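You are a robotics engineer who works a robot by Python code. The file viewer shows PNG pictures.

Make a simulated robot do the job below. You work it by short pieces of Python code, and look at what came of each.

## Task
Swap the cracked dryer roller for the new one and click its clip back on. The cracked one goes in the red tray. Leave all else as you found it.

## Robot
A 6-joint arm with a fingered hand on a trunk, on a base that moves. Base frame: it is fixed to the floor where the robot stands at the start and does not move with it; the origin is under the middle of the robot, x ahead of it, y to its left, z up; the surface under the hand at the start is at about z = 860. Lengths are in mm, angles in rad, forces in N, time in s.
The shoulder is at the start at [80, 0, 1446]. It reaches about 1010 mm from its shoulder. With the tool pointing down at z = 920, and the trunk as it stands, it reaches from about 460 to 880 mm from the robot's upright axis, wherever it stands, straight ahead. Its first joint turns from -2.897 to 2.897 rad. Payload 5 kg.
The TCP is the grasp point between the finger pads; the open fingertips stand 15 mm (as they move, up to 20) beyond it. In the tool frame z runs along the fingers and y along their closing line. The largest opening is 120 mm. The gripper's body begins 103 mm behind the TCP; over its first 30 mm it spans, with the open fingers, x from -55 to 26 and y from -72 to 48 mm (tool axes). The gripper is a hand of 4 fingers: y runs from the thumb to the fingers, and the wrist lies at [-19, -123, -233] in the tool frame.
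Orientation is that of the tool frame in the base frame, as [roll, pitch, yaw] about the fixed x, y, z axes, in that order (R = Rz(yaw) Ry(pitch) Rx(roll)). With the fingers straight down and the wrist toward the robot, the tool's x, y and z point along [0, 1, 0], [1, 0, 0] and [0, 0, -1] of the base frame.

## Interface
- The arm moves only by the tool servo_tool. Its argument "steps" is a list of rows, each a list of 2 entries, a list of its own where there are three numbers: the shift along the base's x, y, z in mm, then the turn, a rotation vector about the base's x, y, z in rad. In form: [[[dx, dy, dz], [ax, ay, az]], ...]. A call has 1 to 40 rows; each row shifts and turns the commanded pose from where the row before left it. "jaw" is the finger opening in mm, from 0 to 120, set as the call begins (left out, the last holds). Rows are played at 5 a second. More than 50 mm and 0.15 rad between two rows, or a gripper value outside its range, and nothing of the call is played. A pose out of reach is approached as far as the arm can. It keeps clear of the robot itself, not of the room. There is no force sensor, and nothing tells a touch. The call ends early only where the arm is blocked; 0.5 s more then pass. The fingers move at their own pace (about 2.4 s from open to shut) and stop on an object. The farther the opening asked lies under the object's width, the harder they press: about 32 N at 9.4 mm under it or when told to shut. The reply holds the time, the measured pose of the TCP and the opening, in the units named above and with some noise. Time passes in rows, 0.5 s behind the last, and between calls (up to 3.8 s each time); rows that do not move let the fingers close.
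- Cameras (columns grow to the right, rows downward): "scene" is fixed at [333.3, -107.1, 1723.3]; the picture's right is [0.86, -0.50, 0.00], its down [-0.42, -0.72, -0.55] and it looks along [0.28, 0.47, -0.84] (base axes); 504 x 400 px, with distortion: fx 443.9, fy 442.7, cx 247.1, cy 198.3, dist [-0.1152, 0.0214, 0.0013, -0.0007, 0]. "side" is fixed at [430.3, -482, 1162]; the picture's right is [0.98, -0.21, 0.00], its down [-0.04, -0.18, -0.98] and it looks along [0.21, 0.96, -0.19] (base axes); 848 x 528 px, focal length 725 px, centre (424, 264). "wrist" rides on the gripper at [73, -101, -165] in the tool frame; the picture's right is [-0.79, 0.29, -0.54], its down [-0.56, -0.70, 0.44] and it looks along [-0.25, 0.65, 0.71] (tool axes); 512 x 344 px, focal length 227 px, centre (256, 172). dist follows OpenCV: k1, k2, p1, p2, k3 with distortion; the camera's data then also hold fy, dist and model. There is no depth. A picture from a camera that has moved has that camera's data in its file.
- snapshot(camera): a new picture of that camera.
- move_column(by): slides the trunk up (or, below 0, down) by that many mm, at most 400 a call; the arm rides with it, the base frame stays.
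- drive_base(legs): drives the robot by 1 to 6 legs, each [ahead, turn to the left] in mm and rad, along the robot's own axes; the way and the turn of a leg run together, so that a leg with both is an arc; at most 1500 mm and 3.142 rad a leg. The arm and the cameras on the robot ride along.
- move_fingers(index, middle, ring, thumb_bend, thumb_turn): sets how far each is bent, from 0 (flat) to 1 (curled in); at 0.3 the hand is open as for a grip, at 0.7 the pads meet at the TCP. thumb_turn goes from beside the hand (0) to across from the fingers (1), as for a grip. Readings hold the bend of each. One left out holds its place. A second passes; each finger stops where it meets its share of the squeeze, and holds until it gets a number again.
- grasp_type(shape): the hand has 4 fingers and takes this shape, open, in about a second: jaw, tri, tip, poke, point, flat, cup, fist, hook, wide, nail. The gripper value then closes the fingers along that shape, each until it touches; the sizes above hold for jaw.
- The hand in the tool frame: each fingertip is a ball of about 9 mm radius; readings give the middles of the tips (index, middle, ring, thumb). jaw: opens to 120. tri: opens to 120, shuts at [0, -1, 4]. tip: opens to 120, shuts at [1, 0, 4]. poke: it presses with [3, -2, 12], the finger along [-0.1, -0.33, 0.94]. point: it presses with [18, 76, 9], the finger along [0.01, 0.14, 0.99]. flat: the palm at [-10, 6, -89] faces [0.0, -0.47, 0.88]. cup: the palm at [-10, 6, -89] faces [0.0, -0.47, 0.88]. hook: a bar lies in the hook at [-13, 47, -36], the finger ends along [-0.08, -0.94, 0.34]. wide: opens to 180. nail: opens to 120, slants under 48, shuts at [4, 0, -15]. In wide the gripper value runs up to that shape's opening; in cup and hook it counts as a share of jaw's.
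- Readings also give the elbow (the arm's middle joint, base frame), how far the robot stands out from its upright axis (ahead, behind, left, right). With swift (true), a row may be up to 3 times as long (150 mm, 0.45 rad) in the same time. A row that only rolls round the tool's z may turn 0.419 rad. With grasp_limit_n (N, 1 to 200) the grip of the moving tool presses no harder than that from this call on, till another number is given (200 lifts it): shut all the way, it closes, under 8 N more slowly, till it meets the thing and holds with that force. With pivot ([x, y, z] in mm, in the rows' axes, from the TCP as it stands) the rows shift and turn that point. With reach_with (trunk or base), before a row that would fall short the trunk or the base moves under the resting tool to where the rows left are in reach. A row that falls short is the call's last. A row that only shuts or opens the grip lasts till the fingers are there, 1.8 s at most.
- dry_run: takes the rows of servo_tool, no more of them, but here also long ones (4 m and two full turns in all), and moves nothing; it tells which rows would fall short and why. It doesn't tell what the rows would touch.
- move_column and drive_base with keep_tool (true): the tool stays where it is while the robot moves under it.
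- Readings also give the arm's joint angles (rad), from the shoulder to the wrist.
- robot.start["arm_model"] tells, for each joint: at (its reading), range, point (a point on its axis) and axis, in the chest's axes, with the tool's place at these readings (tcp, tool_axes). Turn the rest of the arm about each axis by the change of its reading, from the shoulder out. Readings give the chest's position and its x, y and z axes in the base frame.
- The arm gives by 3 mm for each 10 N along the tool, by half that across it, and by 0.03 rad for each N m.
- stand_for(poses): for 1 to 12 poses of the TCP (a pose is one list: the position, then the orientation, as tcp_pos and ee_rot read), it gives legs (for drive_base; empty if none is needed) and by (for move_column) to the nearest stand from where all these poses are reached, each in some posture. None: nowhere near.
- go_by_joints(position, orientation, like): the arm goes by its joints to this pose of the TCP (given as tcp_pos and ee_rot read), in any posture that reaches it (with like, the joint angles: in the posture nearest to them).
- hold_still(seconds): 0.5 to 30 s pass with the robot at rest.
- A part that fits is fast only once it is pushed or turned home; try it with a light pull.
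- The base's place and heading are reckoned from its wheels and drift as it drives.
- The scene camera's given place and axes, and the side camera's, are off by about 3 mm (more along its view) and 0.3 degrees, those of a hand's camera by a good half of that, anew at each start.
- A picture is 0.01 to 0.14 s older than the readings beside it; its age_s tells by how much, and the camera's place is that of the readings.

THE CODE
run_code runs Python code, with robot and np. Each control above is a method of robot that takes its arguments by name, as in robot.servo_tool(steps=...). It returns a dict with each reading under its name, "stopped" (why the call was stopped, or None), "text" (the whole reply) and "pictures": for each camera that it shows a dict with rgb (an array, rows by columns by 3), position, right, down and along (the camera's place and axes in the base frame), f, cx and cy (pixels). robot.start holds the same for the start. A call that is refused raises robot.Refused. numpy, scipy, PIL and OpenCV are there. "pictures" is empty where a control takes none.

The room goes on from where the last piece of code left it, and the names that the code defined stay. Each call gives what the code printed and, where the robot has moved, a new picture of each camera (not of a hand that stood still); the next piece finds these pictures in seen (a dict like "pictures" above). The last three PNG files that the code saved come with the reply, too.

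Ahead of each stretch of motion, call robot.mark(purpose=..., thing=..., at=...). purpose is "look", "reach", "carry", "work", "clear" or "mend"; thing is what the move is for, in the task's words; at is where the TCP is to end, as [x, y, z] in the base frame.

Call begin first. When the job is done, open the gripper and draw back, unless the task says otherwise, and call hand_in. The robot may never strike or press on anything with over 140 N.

Request:
begin()

```text
The code runs in /workdir/runs/start0.
time: 0.0
tcp_pos: [332.3, 633.0, 1019.6]
ee_rot: [3.141, -0.001, 1.57]
width: 119.4
shape: jaw
bend: [0.3, 0.3, 0.3, 0.3, 0.97]
fingertips: [[8.3, 67.9, 3.7], [-14.2, 69.0, 4.6], [-35.5, 68.3, 0.1], [0.0, -69.0, 1.7]]
joint angles: [-1.363, 0.716, 0.0, 1.229, -0.641, -1.749, 1.182]
elbow: [142.6, 287.9, 1163.3]
trunk travel left (down, up): [-725.0, 115.0]
robot x, y, heading: [-0.7, -3.2, -0.003]
stands out: [424.0, 296.0, 724.0, 338.0]
chest position: [0.4, 0.6, 1446.0]
chest axes: [[1.0, 0.0, -0.0001], [0.0, 1.0, -0.0002], [0.0001, 0.0002, 1.0]]
at 0 s; pictures: scene, wrist, side
```

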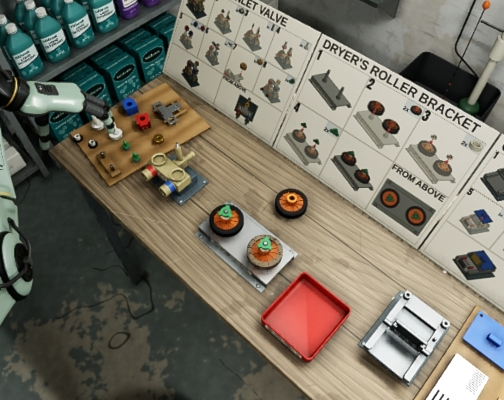

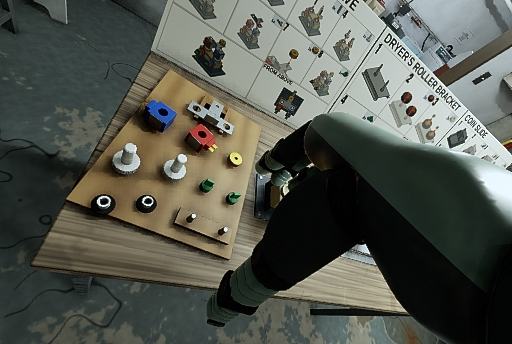

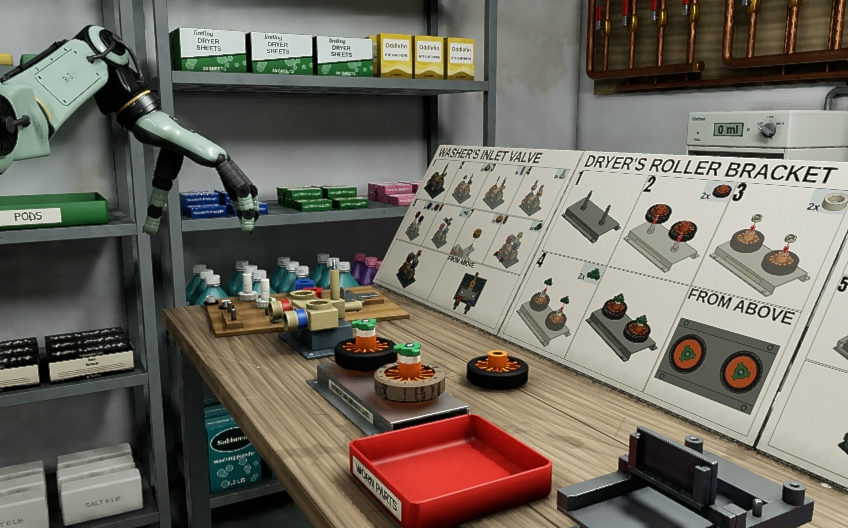

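```python
import cv2, numpy as np
from PIL import Image
print(robot.start.keys())
print(robot.start['text'] if 'text' in robot.start else '')
for k,v in robot.start['pictures'].items():
    print(k,{a:b for a,b in v.items() if a!='rgb'})
print(robot.start['arm_model'])
P0=robot.start['pictures']
def crop(p,x0,y0,x1,y1,s,name):
    im=p['rgb'] if isinstance(p,dict) else p
    c=im[y0:y1,x0:x1]
    c=cv2.resize(c,None,fx=s,fy=s,interpolation=cv2.INTER_CUBIC)
    Image.fromarray(c).save(name)
crop(P0['side'],300,300,550,440,5,'a.png')
crop(P0['side'],550,150,848,440,4,'b.png')
crop(P0['scene'],180,170,330,310,7,'c.png')
```

```text
dict_keys(['stopped', 'text', 'time', 'tcp_pos', 'ee_rot', 'width', 'shape', 'bend', 'fingertips', 'joint angles', 'elbow', 'trunk travel left (down, up)', 'robot x, y, heading', 'stands out', 'chest position', 'chest axes', 'pictures', 'arm_model'])
time: 0.0
tcp_pos: [332.3, 633.0, 1019.6]
ee_rot: [3.141, -0.001, 1.57]
width: 119.4
shape: jaw
bend: [0.3, 0.3, 0.3, 0.3, 0.97]
fingertips: [[8.3, 67.9, 3.7], [-14.2, 69.0, 4.6], [-35.5, 68.3, 0.1], [0.0, -69.0, 1.7]]
joint angles: [-1.363, 0.716, 0.0, 1.229, -0.641, -1.749, 1.182]
elbow: [142.6, 287.9, 1163.3]
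trunk travel left (down, up): [-725.0, 115.0]
robot x, y, heading: [-0.7, -3.2, -0.003]
stands out: [424.0, 296.0, 724.0, 338.0]
chest position: [0.4, 0.6, 1446.0]
chest axes: [[1.0, 0.0, -0.0001], [0.0, 1.0, -0.0002], [0.0001, 0.0002, 1.0]]
scene {'position': array([ 333.3, -107.1, 1723.3]), 'right': array([ 0.8632, -0.5049,  0.    ]), 'down': array([-0.4217, -0.721 , -0.5498]), 'along': array([ 0.2776,  0.4746, -0.8353]), 'f': 443.9, 'cx': 247.1, 'cy': 198.3, 'fy': 442.7, 'dist': array([-0.1152,  0.0214,  0.0013, -0.0007,  0.    ]), 'model': 'radial', 'age_s': 0.083}
wrist {'position': array([ 230.8,  707.1, 1185.1]), 'right': array([ 0.2898, -0.7885,  0.5425]), 'down': array([-0.7006, -0.5609, -0.4411]), 'along': array([ 0.6521, -0.2522, -0.7149]), 'f': 227.1, 'cx': 256.0, 'cy': 172.0, 'age_s': 0.075}
side {'position': array([ 430.3, -482. , 1162. ]), 'right': array([ 0.9769, -0.2137,  0.    ]), 'down': array([-0.04  , -0.1829, -0.9823]), 'along': array([ 0.2099,  0.9596, -0.1873]), 'f': 725.3, 'cx': 424.0, 'cy': 264.0, 'age_s': 0.09}
{'at': [-1.3638, 0.71628, 0.0, 1.22924, -0.64106, -1.74899, 1.18211], 'range': [[-2.86234, 2.86234], [-1.15192, 2.16421], [0.0, 0.0], [0.03491, 2.56563], [-2.86234, 2.86234], [-2.00713, 2.00713], [-3.00197, 3.00197]], 'point': [[79.9, -0.3, 105.1], [79.9, -0.3, 0.1], [96.4, 78.2, -92.0], [140.9, 289.9, -281.5], [164.6, 402.8, -277.7], [208.7, 613.3, -193.1], [250.8, 613.3, -249.0]], 'axis': [[0.0001, 0.0002, -1.0], [0.9787, -0.2054, 0.0], [0.0, 0.0, 0.0], [0.9787, -0.2054, 0.0], [0.1912, 0.9107, 0.3662], [0.7394, -0.379, 0.5565], [0.6015, 0.0004, -0.7989]], 'slides': [False, False, False, False, False, False, False], 'tcp': [331.6, 632.8, -426.1], 'tool_axes': [[-0.0001, 1.0, 0.0003], [1.0, 0.0001, -0.0004], [-0.0004, 0.0003, -1.0]]}
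at 0 s; pictures: a.png, b.png, c.png
```

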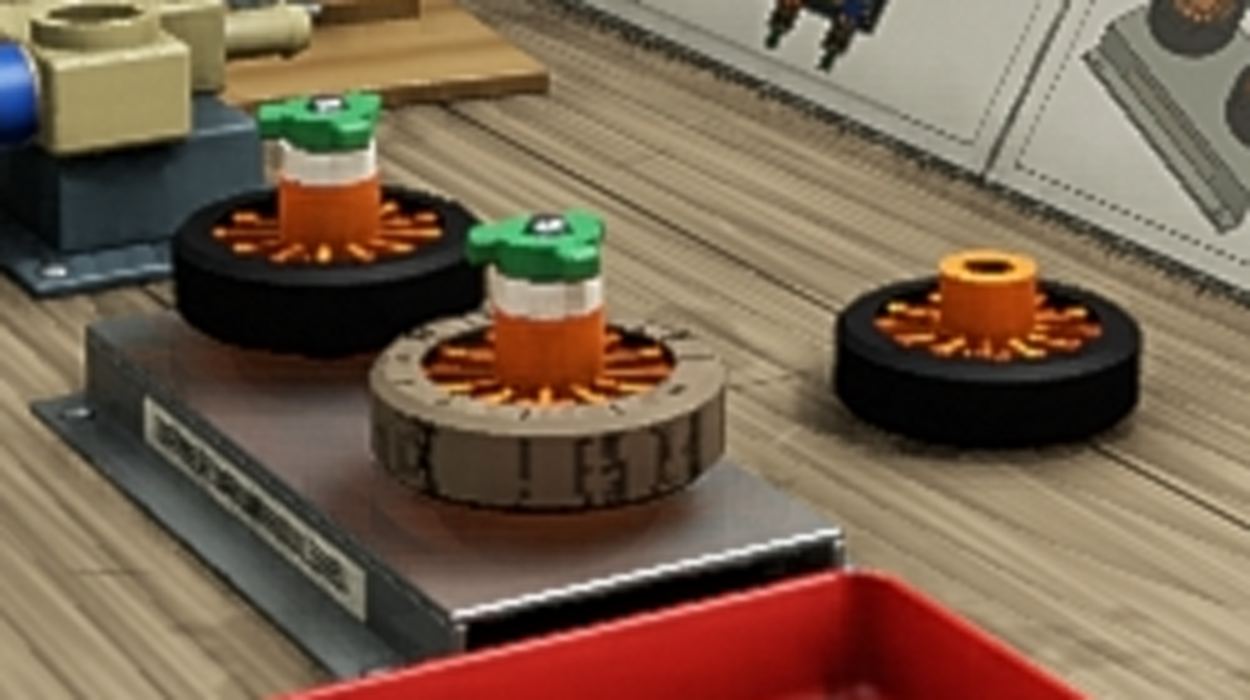

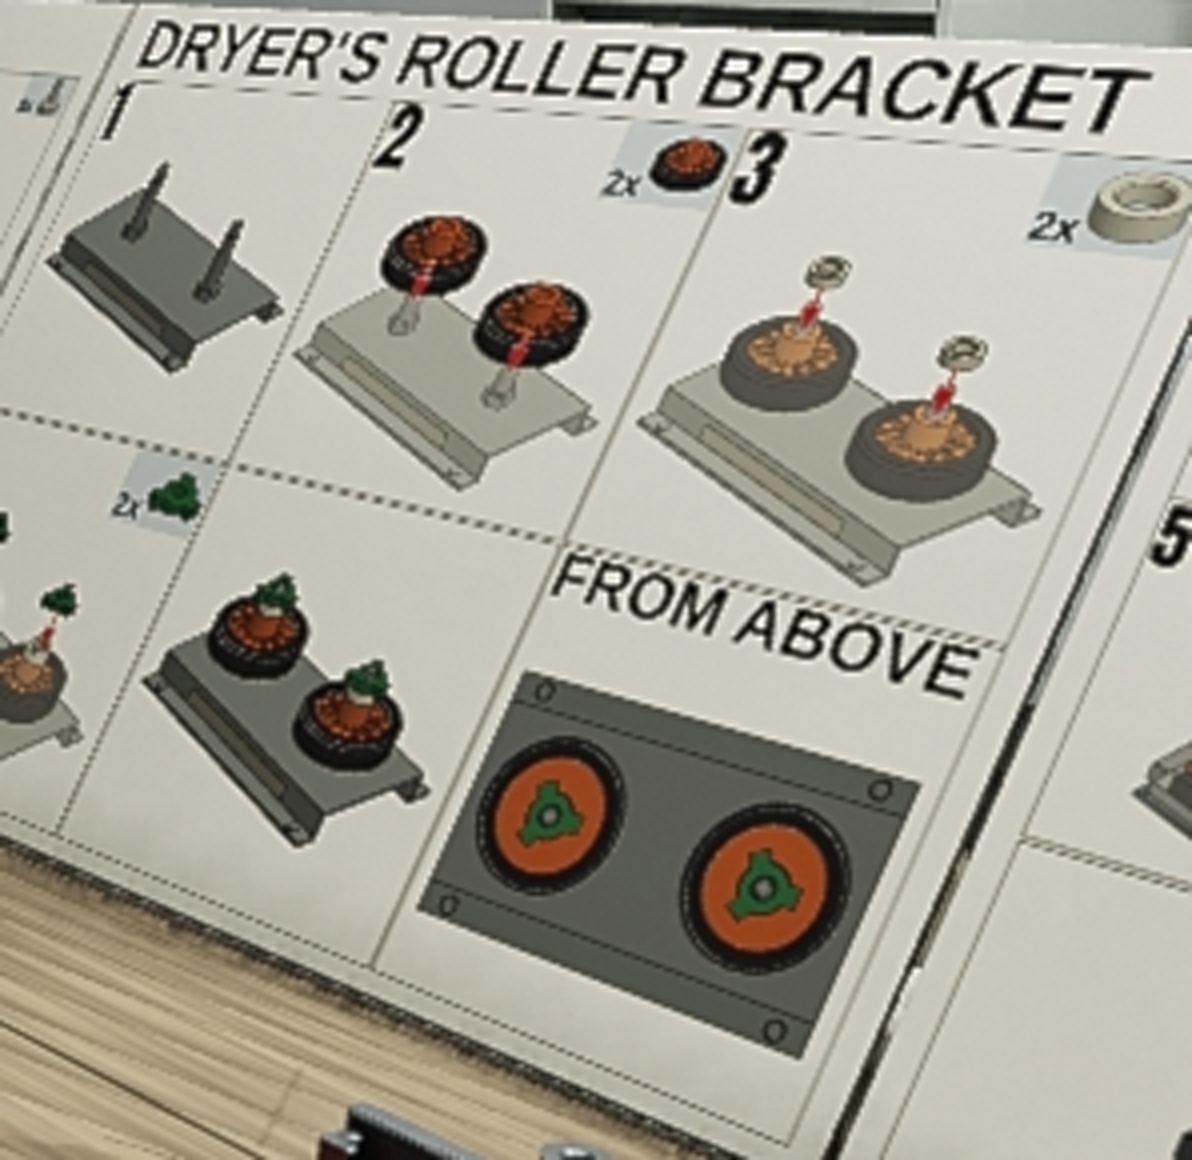

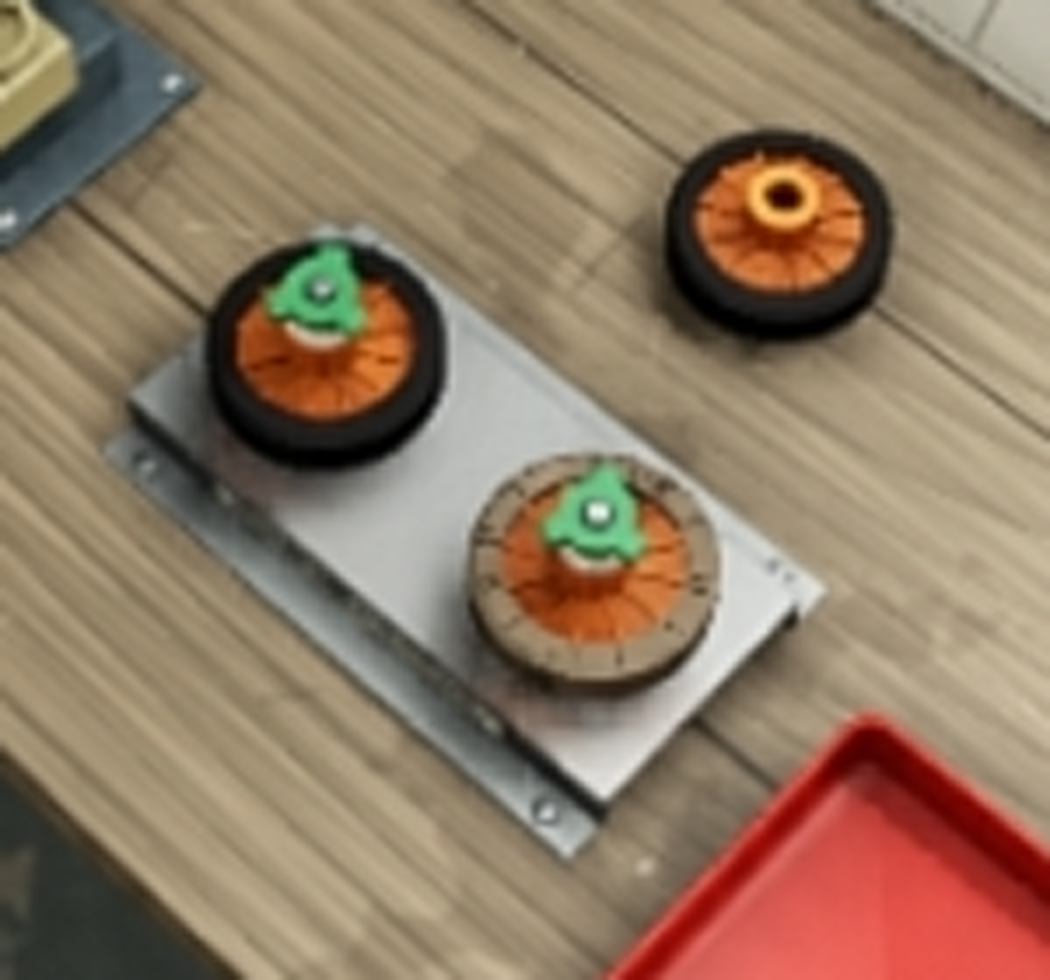

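```python
def snap(cam,n=1):
    ims=[];p=None
    for i in range(n):
        r=robot.snapshot(camera=cam)
        p=r['pictures'][cam]; ims.append(p['rgb'].astype(np.float32))
    p=dict(p); p['rgb']=np.clip(np.mean(ims,0),0,255).astype(np.uint8); p['f32']=np.mean(ims,0)
    return p
SC=snap('scene',8); SD=snap('side',8)
def proj(p,X):
    X=np.atleast_2d(np.array(X,float)); d=X-p['position']
    x=d@p['right']/(d@p['along']); y=d@p['down']/(d@p['along'])
    if 'dist' in p:
        k1,k2,p1,p2,k3=p['dist']; r2=x*x+y*y
        s=1+k1*r2+k2*r2*r2+k3*r2**3
        x,y=x*s+2*p1*x*y+p2*(r2+2*x*x), y*s+p1*(r2+2*y*y)+2*p2*x*y
    return np.stack([p['f']*x+p['cx'],p.get('fy',p['f'])*y+p['cy']],1)
def ray(p,uv):
    u,v=uv
    xd=(u-p['cx'])/p['f']; yd=(v-p['cy'])/p.get('fy',p['f']); x,y=xd,yd
    if 'dist' in p:
        k1,k2,p1,p2,k3=p['dist']
        for i in range(20):
            r2=x*x+y*y; s=1+k1*r2+k2*r2*r2+k3*r2**3
            x,y=(xd-2*p1*x*y-p2*(r2+2*x*x))/s,(yd-p1*(r2+2*y*y)-2*p2*x*y)/s
    d=p['along']+x*p['right']+y*p['down']; return d/np.linalg.norm(d)
def onz(p,uv,z):
    d=ray(p,uv); return p['position']+d*(z-p['position'][2])/d[2]
def tri(obs):
    A=np.zeros((3,3));b=np.zeros(3)
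    for p,uv in obs:
        d=ray(p,uv); M=np.eye(3)-np.outer(d,d); A+=M;b+=M@p['position']
    X=np.linalg.solve(A,b)
    return X,[np.round(proj(p,X)[0]-uv,2) for p,uv in obs]
def gcrop(p,x0,y0,x1,y1,s,name=None,pts=None,step=10,gamma=1,interp=cv2.INTER_CUBIC):
    im=p['rgb'][y0:y1,x0:x1]
    if gamma!=1: im=(255*(im/255.)**gamma).astype(np.uint8)
    c=np.ascontiguousarray(cv2.resize(im,None,fx=s,fy=s,interpolation=interp))
    for x in range((x0//step+1)*step,x1,step):
        X=int((x-x0+.5)*s); cv2.line(c,(X,0),(X,8),(255,255,0),1); cv2.putText(c,str(x),(X-12,20),0,0.4,(255,255,0),1)
    for y in range((y0//step+1)*step,y1,step):
        Y=int((y-y0+.5)*s); cv2.line(c,(0,Y),(8,Y),(255,255,0),1); cv2.putText(c,str(y),(10,Y+4),0,0.4,(255,255,0),1)
    if pts is not None:
        for u,v in pts:
            cv2.circle(c,(int((u-x0+.5)*s),int((v-y0+.5)*s)),1,(0,255,255),-1)
    if name: Image.fromarray(c).save(name)
    return c
gcrop(SD,365,335,455,410,13,'a.png')
gcrop(SC,240,228,290,275,22,'b.png',step=5)
gcrop(SD,460,342,535,398,15,'c.png')
def px(x0,y0,s,X,Y): return (x0+X/s-.5,y0+Y/s-.5)
print('shaft old',tri([(SC,px(180,170,7,597,512)),(SD,px(300,300,5,547,222))]))
print('shaft other',tri([(SC,px(180,170,7,321,289)),(SD,px(300,300,5,327,103))]))
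print('new hub',tri([(SC,px(180,170,7,783,196)),(SD,px(300,300,5,988,266))]))
print('plate corner',tri([(SC,px(180,170,7,604,803)),(SD,px(300,300,5,455,618))]))
print('plate corner2',tri([(SC,px(180,170,7,130,398)),(SD,px(300,300,5,88,325))]))
print('plate corner3',tri([(SC,px(180,170,7,797,608)),(SD,px(300,300,5,840,533))]))
print('flange corner',tri([(SC,px(180,170,7,103,449)),(SD,px(300,300,5,30,405))]))
```

```text
shaft old (array([570.30138029, 229.35537263, 939.39013662]), [array([-0.21,  0.1 ]), array([ 0.43, -0.06])])
shaft other (array([538.71759492, 334.51058451, 938.85019236]), [array([-0.24,  0.13]), array([ 0.45, -0.06])])
new hub (array([695.09813781, 315.74340919, 894.26812504]), [array([-0.17,  0.08]), array([ 0.33, -0.04])])
plate corner (array([540.82555304, 173.44160432, 878.02998992]), [array([-0.22,  0.11]), array([ 0.5 , -0.08])])
plate corner2 (array([483.57310487, 363.09424798, 879.07294205]), [array([-0.18,  0.1 ]), array([ 0.36, -0.03])])
plate corner3 (array([624.29975992, 197.13765747, 878.81914209]), [array([ 0.14, -0.07]), array([-0.31,  0.14])])
flange corner (array([470.00602568, 360.80724168, 860.90061768]), [array([-0.55,  0.33]), array([ 1.16, -0.22])])
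at 0 s; pictures: a.png, b.png, c.png
```

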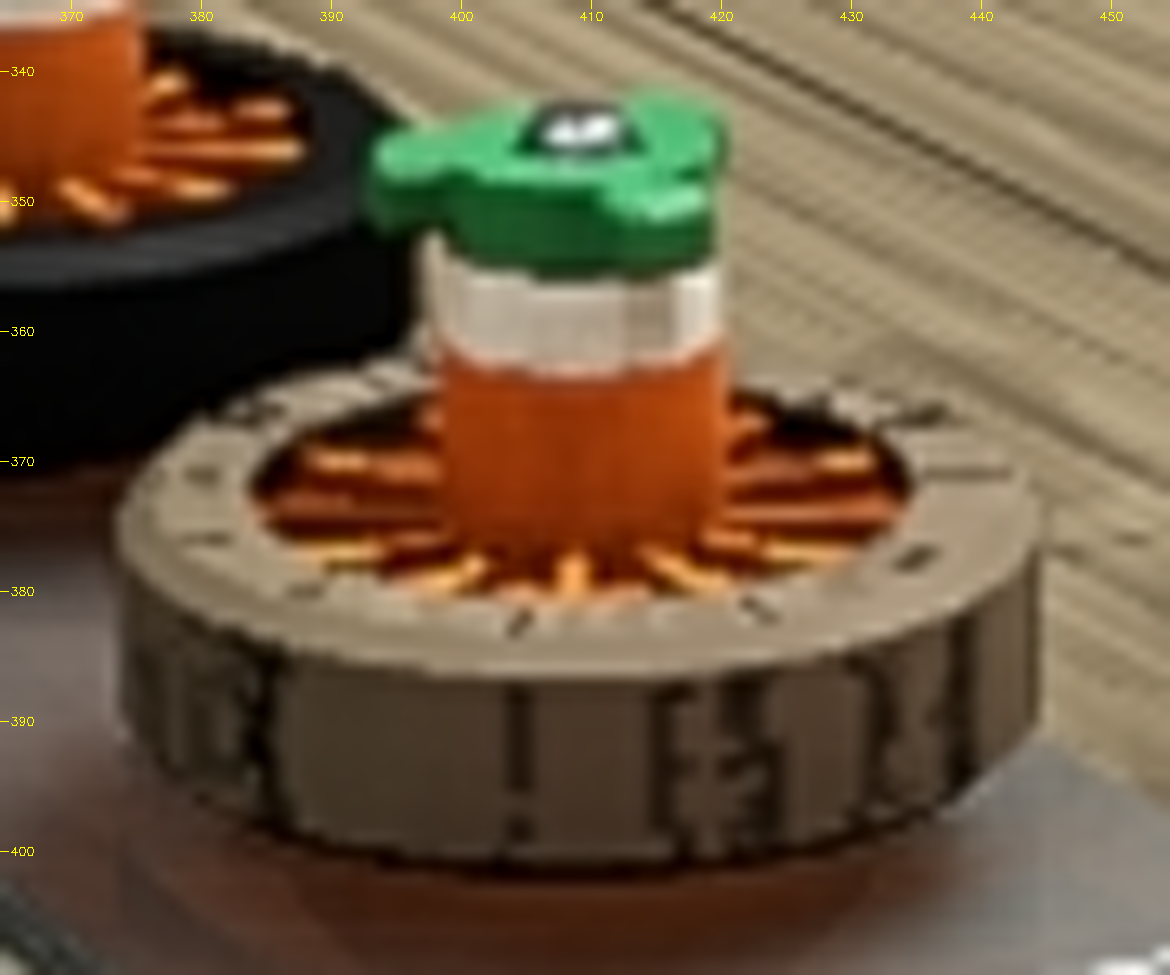

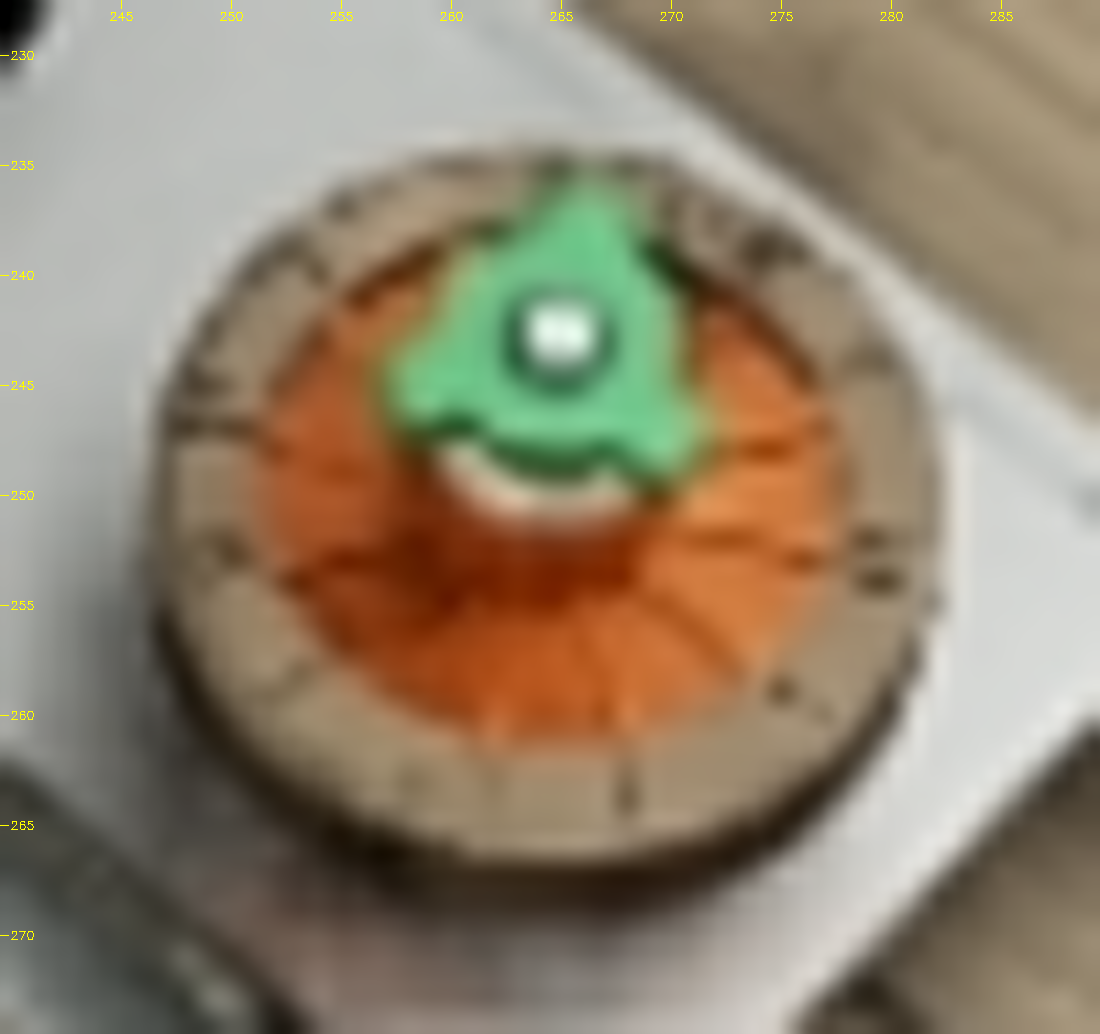

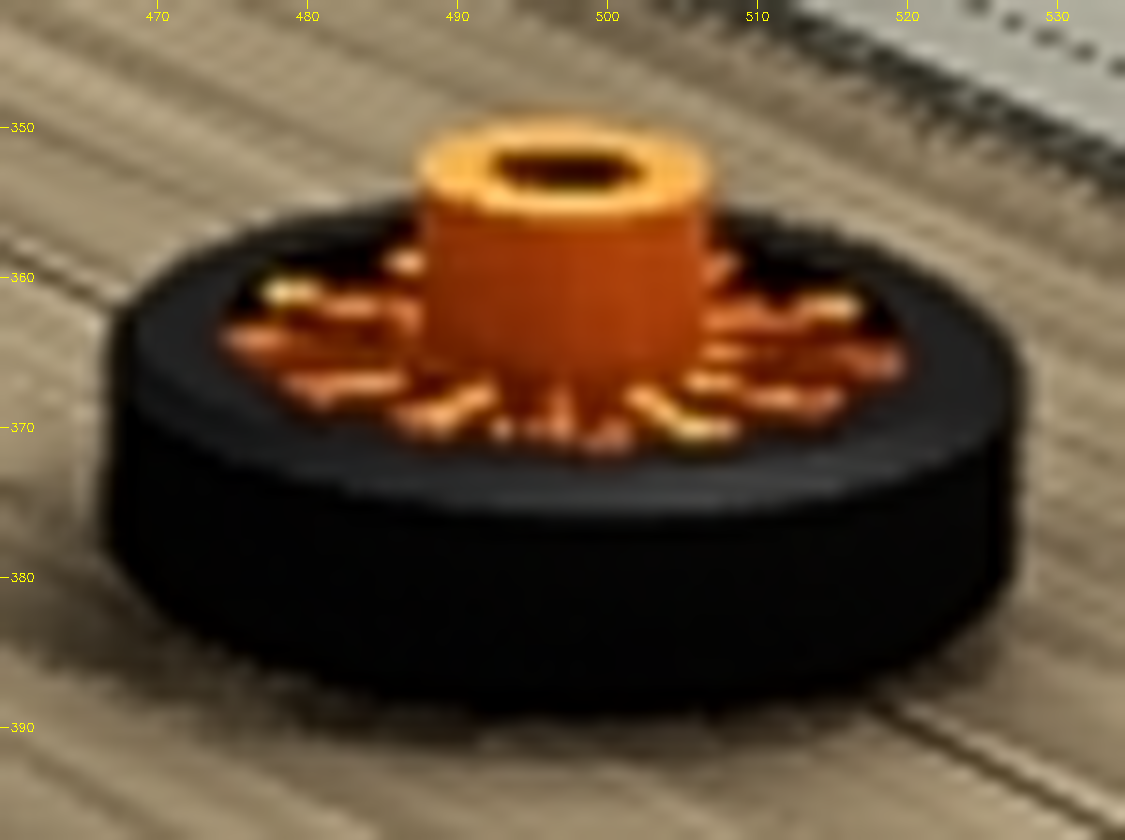

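```python
from scipy.optimize import brentq, least_squares
from scipy.spatial.transform import Rotation as Rot
def circ(c,r,z,n=90):
    a=np.linspace(0,2*np.pi,n,endpoint=False)
    return np.stack([c[0]+r*np.cos(a),c[1]+r*np.sin(a),np.full(n,z)],1)
def zfront(p,c,r,v): return brentq(lambda z: proj(p,circ(c,r,z))[:,1].max()-v,800,1100)
def diam(p,c,z,w):
    return 2*brentq(lambda r: np.ptp(proj(p,circ(c,r,z))[:,0])-w,1,100)
C=np.array([570.0,229.4]); N=np.array([694.8,315.7])
print('rim d',diam(SD,C,905,71.2),'hub',diam(SD,C,918,22.3),'new rim',diam(SD,N,878,61),'new hub',diam(SD,N,894,19.4),'bore',diam(SD,N,894,10.2))
for n,r,v in [('rim top',37,386.2),('rim bot',37,402),('spacer bot',11.5,363),('clip bot',11.5,355.5),('clip top',11.5,348.6)]:
    print(n,zfront(SD,C,r,v))
for n,r,v in [('rim top',37,375.7),('rim bot',37,389),('hub top',11.5,355.5)]:
    print('new',n,zfront(SD,N,r,v))
for uv in [(266.3,235.7),(256.9,245.4),(271.6,248.4)]:
    d=onz(SC,uv,938)-onz(SC,(264.8,243.0),938); print(d.round(1),np.hypot(*d[:2]).round(1),np.degrees(np.arctan2(d[1],d[0])).round(1))
for uv in [(305,271),(351,310),(309,362),(261,319)]:
    print('tray',onz(SC,uv,892).round(0))
print(tri([(SC,(304,272)),(SD,(473,414))]))
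for uv in [(52,150),(200,310),(290,399)]: print('edge',onz(SC,uv,860).round(0))
for uv in [(165,72),(290,158),(415,249)]: print('poster foot',onz(SC,uv,860).round(0))
gcrop(SD,556,172,628,248,14,'a.png')
gcrop(SD,665,330,775,405,10,'b.png')
gcrop(SD,100,130,280,250,6,'c.png')
```

```text
rim d 74.53885716047564 hub 23.293284234579502 new rim 73.10429323187806 new hub 23.191989009732797 bore 12.196367171860608
rim top 906.8163801406521
rim bot 890.168772117894
spacer bot 922.4435773922097
clip bot 930.4854352094599
clip top 937.8552992802905
new rim top 878.4028429963834
new rim bot 862.2320617361966
new hub top 894.4686380228696
[11.2 12.6  0. ] 16.9 48.2
[-16.3   3.3   0. ] 16.7 168.4
[  5.3 -17.    0. ] 17.8 -72.7
tray [622. 153. 892.]
tray [652.  38. 892.]
tray [526.  -2. 892.]
tray [493. 112. 892.]
(array([618.62661485, 153.00455505, 888.95370646]), [array([-0.46,  0.21]), array([ 1.02, -0.24])])
edge [262. 766. 860.]
edge [402. 199. 860.]
edge [466. -36. 860.]
poster foot [637. 886. 860.]
poster foot [773. 433. 860.]
poster foot [872.  81. 860.]
at 0 s; pictures: a.png, b.png, c.png
```

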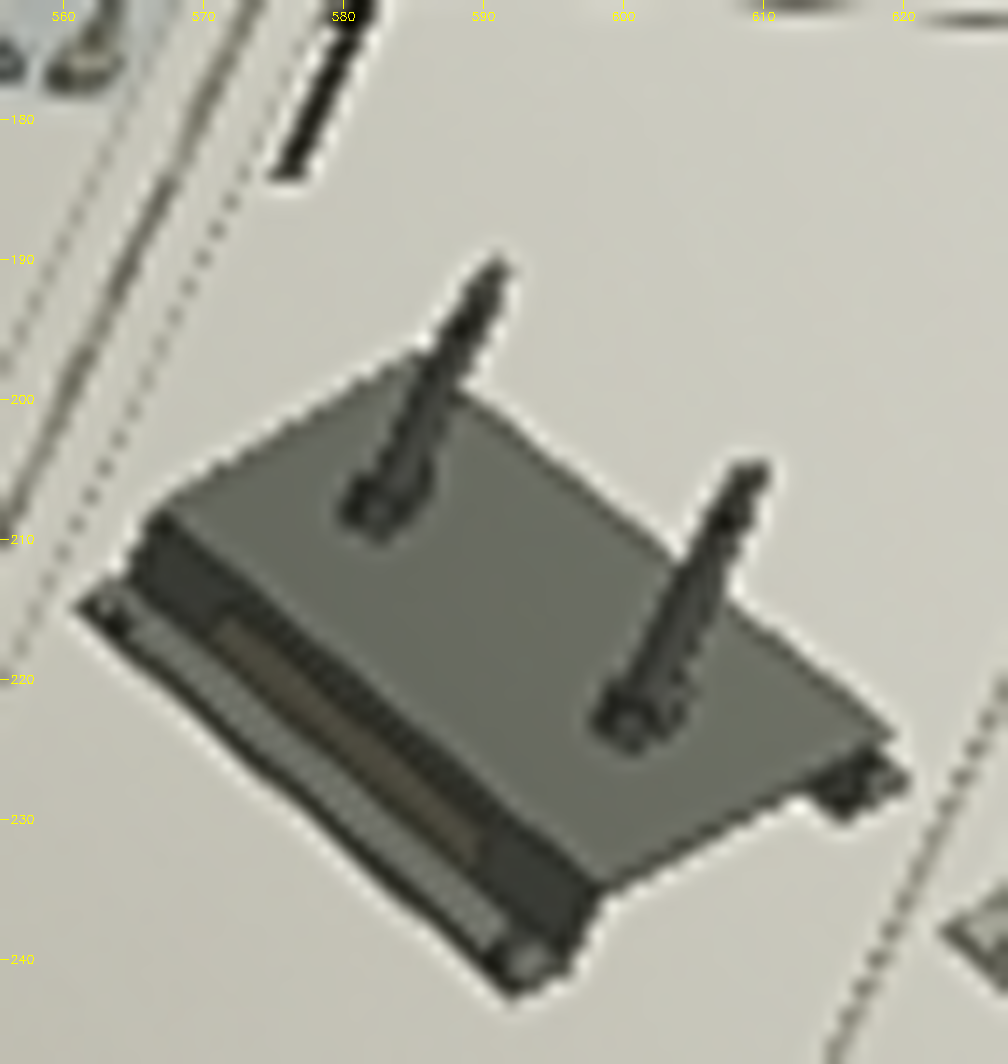

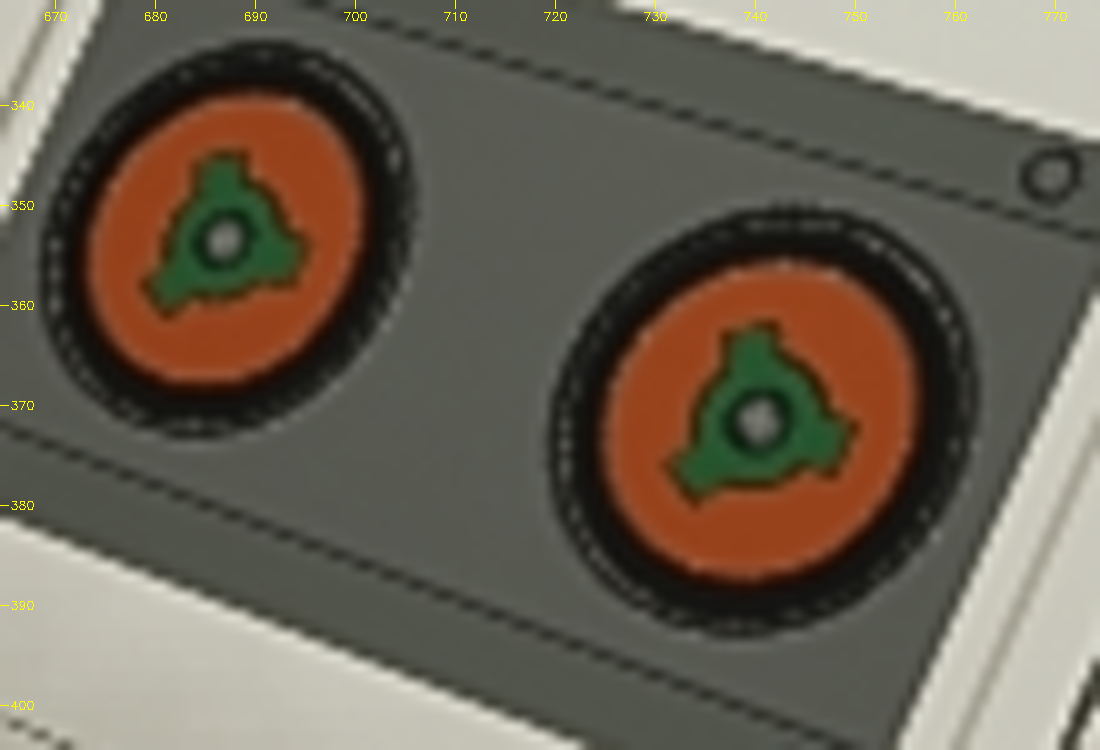

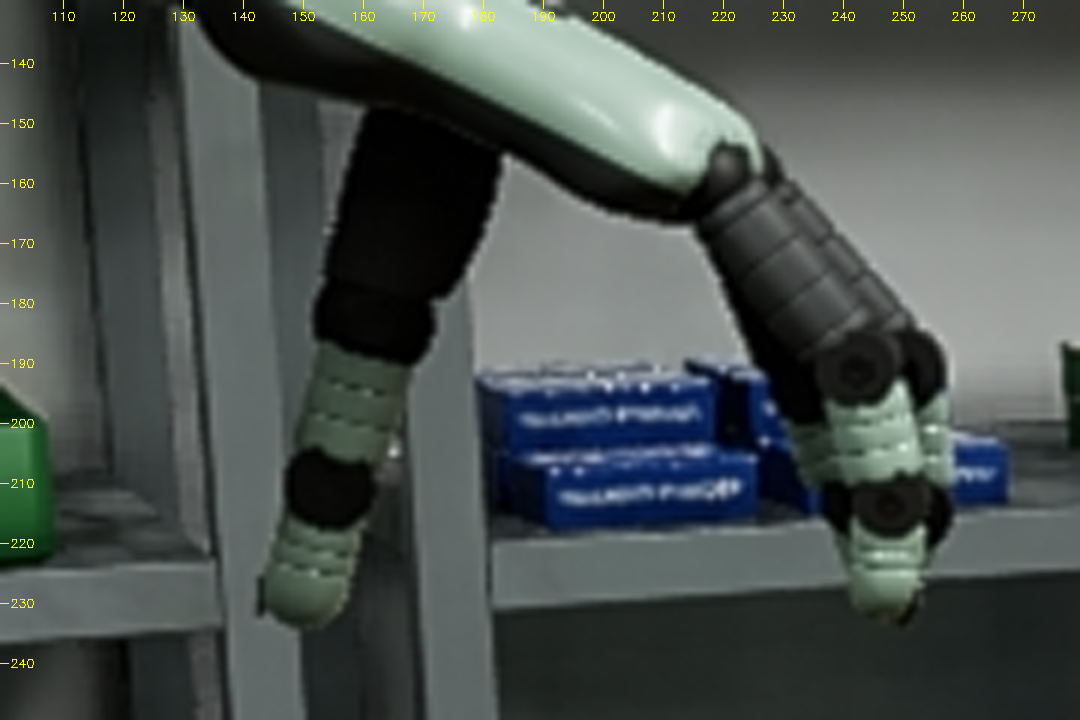

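```python
r=robot.snapshot(camera='wrist'); print(r['text'])
print([np.array(robot.snapshot(camera='wrist').get('tcp_pos')) for i in range(4)])
print('valve top',tri([(SC,(177,146)),(SD,(333,259))]))
def Rdown(az):  # tool y toward azimuth az (deg), z down
    a=np.radians(az); y=np.array([np.cos(a),np.sin(a),0]); z=np.array([0,0,-1.]); return np.stack([np.cross(y,z),y,z],1)
cur=np.array(robot.start['tcp_pos']); 
AZ=-12.5
rows=[[list(np.array([567,230,1020])-cur),[0,0,np.radians(AZ)]],[[0,0,-80],[0,0,0]],[[0,0,60],[0,0,0]],[[90,0,0],[0,0,0]],[[0,0,-130],[0,0,0]],[[0,0,130],[0,0,0]],[[-85,-155,0],[0,0,0]],[[0,0,-105],[0,0,0]],[[0,0,105],[0,0,0]],[[123,240,0],[0,0,0]],[[0,0,-110],[0,0,0]]]
print(robot.dry_run(steps=rows)['text'])
AM=robot.start['arm_model']
def fk(q):
    pts=np.array(AM['point'],float); ax=np.array(AM['axis'],float); R=np.eye(3); t=np.zeros(3); out=[]
    for i in range(7):
        out.append(R@pts[i]+t)
        if np.linalg.norm(ax[i])<.5: continue
        Ri=Rot.from_rotvec(ax[i]/np.linalg.norm(ax[i])*(q[i]-AM['at'][i])).as_matrix()
        t=R@(pts[i]-Ri@pts[i])+t; R=R@Ri
    return R@np.array(AM['tcp'])+t+[0.4,0.6,1446], R@np.array(AM['tool_axes']).T, np.array(out)+[0.4,0.6,1446]
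def ik(p,R,q0):
    def f(q):
        a,b,_=fk(q); return np.r_[a-p,300*Rot.from_matrix(b@R.T).as_rotvec(),q[2]]
    return least_squares(f,q0).x
q=np.array(AM['at'])
for p in [(450,430,1020),(567,230,1000),(567,230,940),(657,230,870),(572,75,895),(695,315,890)]:
    q=ik(np.array(p),Rdown(AZ),q); print(p,q.round(2),fk(q)[2][[3,5]].round(0).tolist())
```

```text
taken
[array(None, dtype=object), array(None, dtype=object), array(None, dtype=object), array(None, dtype=object)]
valve top (array([517.84531128, 510.64739916, 980.46406561]), [array([ 0.2 , -0.11]), array([-0.38,  0.14])])
every row is in reach
fingertips at the last pose, as now bent (base frame): [[762.0, 308.0, 886.0], [759.0, 286.0, 885.0], [754.0, 265.0, 890.0], [627.0, 330.0, 888.0]]
(450, 430, 1020) [-1.06  0.42  0.    1.76 -0.65 -1.89  0.97] [[179.0, 175.0, 1090.0], [326.0, 438.0, 1253.0]]
(567, 230, 1000) [-0.58  0.25 -0.    1.96 -0.45 -1.71  0.62] [[195.0, 76.0, 1061.0], [443.0, 238.0, 1233.0]]
(567, 230, 940) [-0.58  0.18  0.    1.86 -0.45 -1.56  0.69] [[175.0, 62.0, 1053.0], [443.0, 238.0, 1173.0]]
(657, 230, 870) [-0.48  0.33 -0.    1.43 -0.42 -1.27  0.72] [[231.0, 79.0, 1074.0], [533.0, 238.0, 1103.0]]
(572, 75, 895) [-0.22  0.02  0.    1.93 -0.26 -1.35  0.42] [[125.0, 10.0, 1040.0], [448.0, 83.0, 1128.0]]
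(695, 315, 890) [-0.58  0.55 -0.    1.15 -0.47 -1.25  0.85] [[285.0, 135.0, 1119.0], [571.0, 323.0, 1123.0]]
at 0 s; pictures: scene, wrist, side
```

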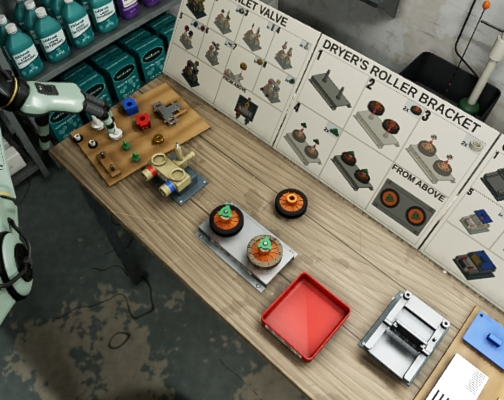

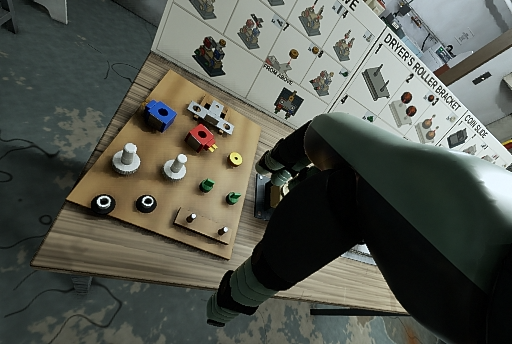

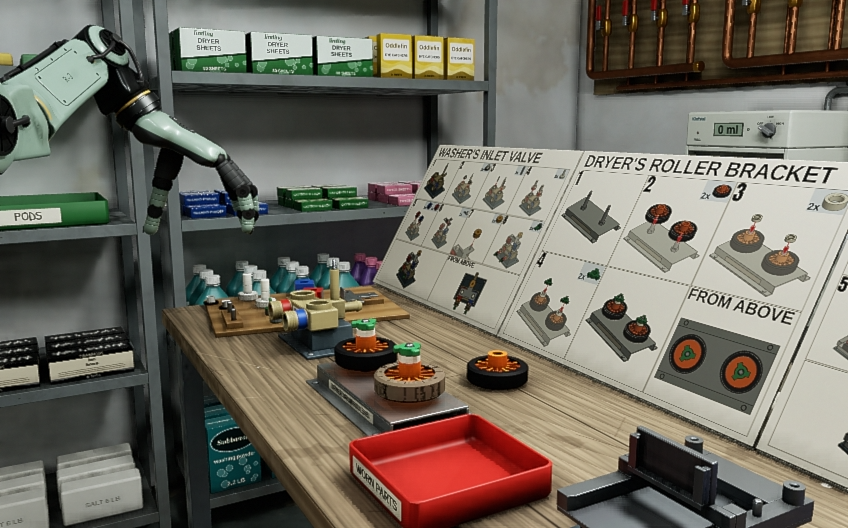

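```python
CMD={'p':np.array([332.0,633.2,1019.8]),'R':Rdown(0)}
LOG=[]
def Rm(r): return Rot.from_euler('xyz',r['ee_rot']).as_matrix()
def tips(r): return np.array(r['tcp_pos'])+np.array(r['fingertips'])@Rm(r).T
def rep(r):
    LOG.append((r,CMD['p'].copy(),CMD['R'].copy()))
    print('t',r['time'],'stopped',r['stopped'],'tcp',r['tcp_pos'],'cmd',CMD['p'].round(1),'rot',r['ee_rot'],'w',r['width'])
    print(' tips tool',r['fingertips'],'bend',r['bend'])
    T=tips(r); print(' index',T[0].round(1),'thumb',T[3].round(1),'mid',((T[0]+T[3])/2).round(1),'chest',r['chest position'])
def play(pts,Rs=None,**kw):
    rows=[];p=CMD['p'].copy();R=CMD['R'].copy()
    for i,x in enumerate(pts):
        x=np.array(x,float); Rn=R if Rs is None else Rs[i]
        rows.append([[float(v) for v in x-p],[float(v) for v in Rot.from_matrix(Rn@R.T).as_rotvec()]]); p=x;R=Rn
    r=robot.servo_tool(steps=rows,**kw)
    CMD['p']=p;CMD['R']=R; rep(r); return r
def ease(n):
    t=np.arange(1,n+1)/n; return 0.5*t+0.5*(3*t*t-2*t**3)
def bez(ctrl,n):
    from math import comb
    c=np.array([CMD['p']]+[np.array(x,float) for x in ctrl]); k=len(c)-1
    t=np.linspace(0,1,400)
    B=sum(comb(k,i)*(t**i*(1-t)**(k-i))[:,None]*c[i] for i in range(k+1))
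    s=np.r_[0,np.cumsum(np.linalg.norm(np.diff(B,axis=0),axis=1))]; s/=s[-1]
    return [np.array([np.interp(e,s,B[:,j]) for j in range(3)]) for e in ease(n)]
def line(to,n,frm=None):
    a=CMD['p'] if frm is None else np.array(frm,float)
    return [a+(np.array(to,float)-a)*(i+1)/n for i in range(n)]
def turn(R1,n):
    v=Rot.from_matrix(R1@CMD['R'].T).as_rotvec(); return [Rot.from_rotvec(v*e).as_matrix()@CMD['R'] for e in ease(n)]
robot.mark(purpose='reach',thing='clip of the cracked roller',at=[567,230,939])
r=robot.grasp_type(shape='tip'); rep(r)
n=14
r=play(bez([(450,420,1030),(567,230,1030),(567,230,972)],n),turn(Rdown(AZ),n),jaw=44)
print(r['text'])
```

```text
t 0.9 stopped None tcp [332.1, 633.0, 1019.7] cmd [ 332.   633.2 1019.8] rot [3.141, -0.001, 1.57] w 116.0
 tips tool [[0.0, 62.5, 5.4], [-11.7, -4.1, -50.3], [-33.1, -7.9, -63.8], [0.5, -69.9, 2.4]] bend [0.32, 0.9, 0.94, 0.3, 0.97]
 index [ 394.6  633.  1014.3] thumb [ 262.2  633.6 1017.3] mid [ 328.4  633.3 1015.8] chest [0.3, 0.6, 1446.0]
t 4.2 stopped None tcp [565.4, 229.5, 972.3] cmd [567. 230. 972.] rot [-3.138, -0.003, 1.354] w 43.9
 tips tool [[0.3, 30.8, 4.2], [-11.3, -4.2, -55.3], [-32.8, -7.4, -65.0], [0.0, -33.1, 4.0]] bend [0.55, 0.93, 0.95, 0.56, 1.0]
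 index [595.5 223.2 968. ] thumb [533.1 236.6 968.4] mid [564.3 229.9 968.2] chest [0.3, 0.5, 1446.0]
time: 4.2
tcp_pos: [565.4, 229.5, 972.3]
ee_rot: [-3.138, -0.003, 1.354]
width: 43.9
shape: tip
bend: [0.55, 0.93, 0.95, 0.56, 1.0]
fingertips: [[0.3, 30.8, 4.2], [-11.3, -4.2, -55.3], [-32.8, -7.4, -65.0], [0.0, -33.1, 4.0]]
joint angles: [-0.578, 0.216, 0.0, 1.92, -0.442, -1.644, 0.651]
elbow: [186.2, 68.9, 1058.2]
joints allow a turn about the tool's z of: [0.698, -2.269]
trunk travel left (down, up): [-725.0, 115.0]
robot x, y, heading: [-0.7, -3.2, -0.003]
stands out: [629.0, 296.0, 345.0, 338.0]
chest position: [0.3, 0.5, 1446.0]
chest axes: [[1.0, 0.0, 0.0], [0.0, 1.0, -0.0001], [0.0, 0.0001, 1.0]]
at 4 s; pictures: scene, wrist, side
```

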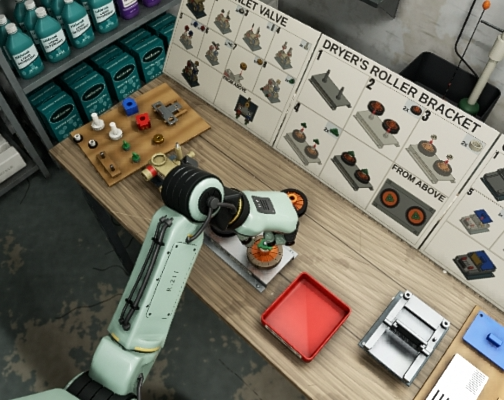

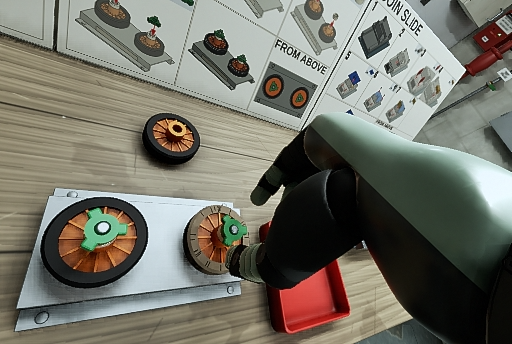

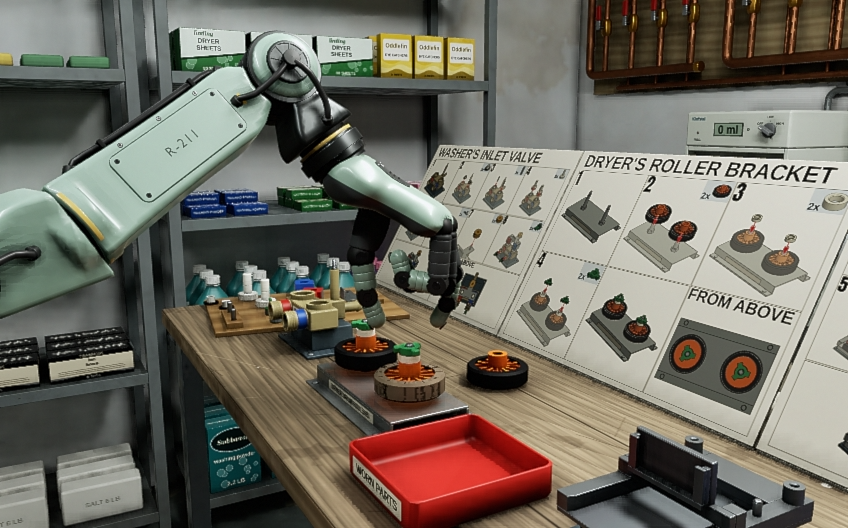

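```python
def snapall(n=6): return snap('scene',n),snap('side',n),snap('wrist',n)
S1,D1,W1=snapall(); r1=r
print({a:b for a,b in W1.items() if a not in('rgb','f32')})
def sph(p,c,rad,n=40):
    d=c-p['position']; d/=np.linalg.norm(d); a=np.cross(d,[0.3,0.2,1]);a/=np.linalg.norm(a);b=np.cross(d,a)
    t=np.linspace(0,2*np.pi,n,endpoint=False)
    return proj(p,c+rad*(np.cos(t)[:,None]*a+np.sin(t)[:,None]*b))
T=tips(r)
def model(p,C,dz=0):
    return np.vstack([proj(p,circ(C,37,906.5+dz,60)),proj(p,circ(C,11.7,937.8+dz,30)),proj(p,[[C[0],C[1],939.4+dz]])])
gcrop(D1,350,285,460,375,10,'a.png',pts=np.vstack([sph(D1,T[0],9),sph(D1,T[3],10),model(D1,C)]))
gcrop(W1,175,170,295,290,9,'b.png',pts=np.vstack([sph(W1,T[0],9),sph(W1,T[3],10),model(W1,C)]))
gcrop(W1,30,100,215,300,5,'c.png',pts=np.vstack([model(W1,(538.6,334.5)),proj(W1,circ(N,37,878.4)),proj(W1,circ(N,11.6,894.4,30))]))
```

```text
{'position': array([ 484.1,  323. , 1137.1]), 'right': array([ 0.1128, -0.8348,  0.5388]), 'down': array([-0.8057, -0.3942, -0.442 ]), 'along': array([ 0.5814, -0.3843, -0.7172]), 'f': 227.1, 'cx': 256.0, 'cy': 172.0, 'age_s': 0.077}
at 4 s; pictures: a.png, b.png, c.png
```

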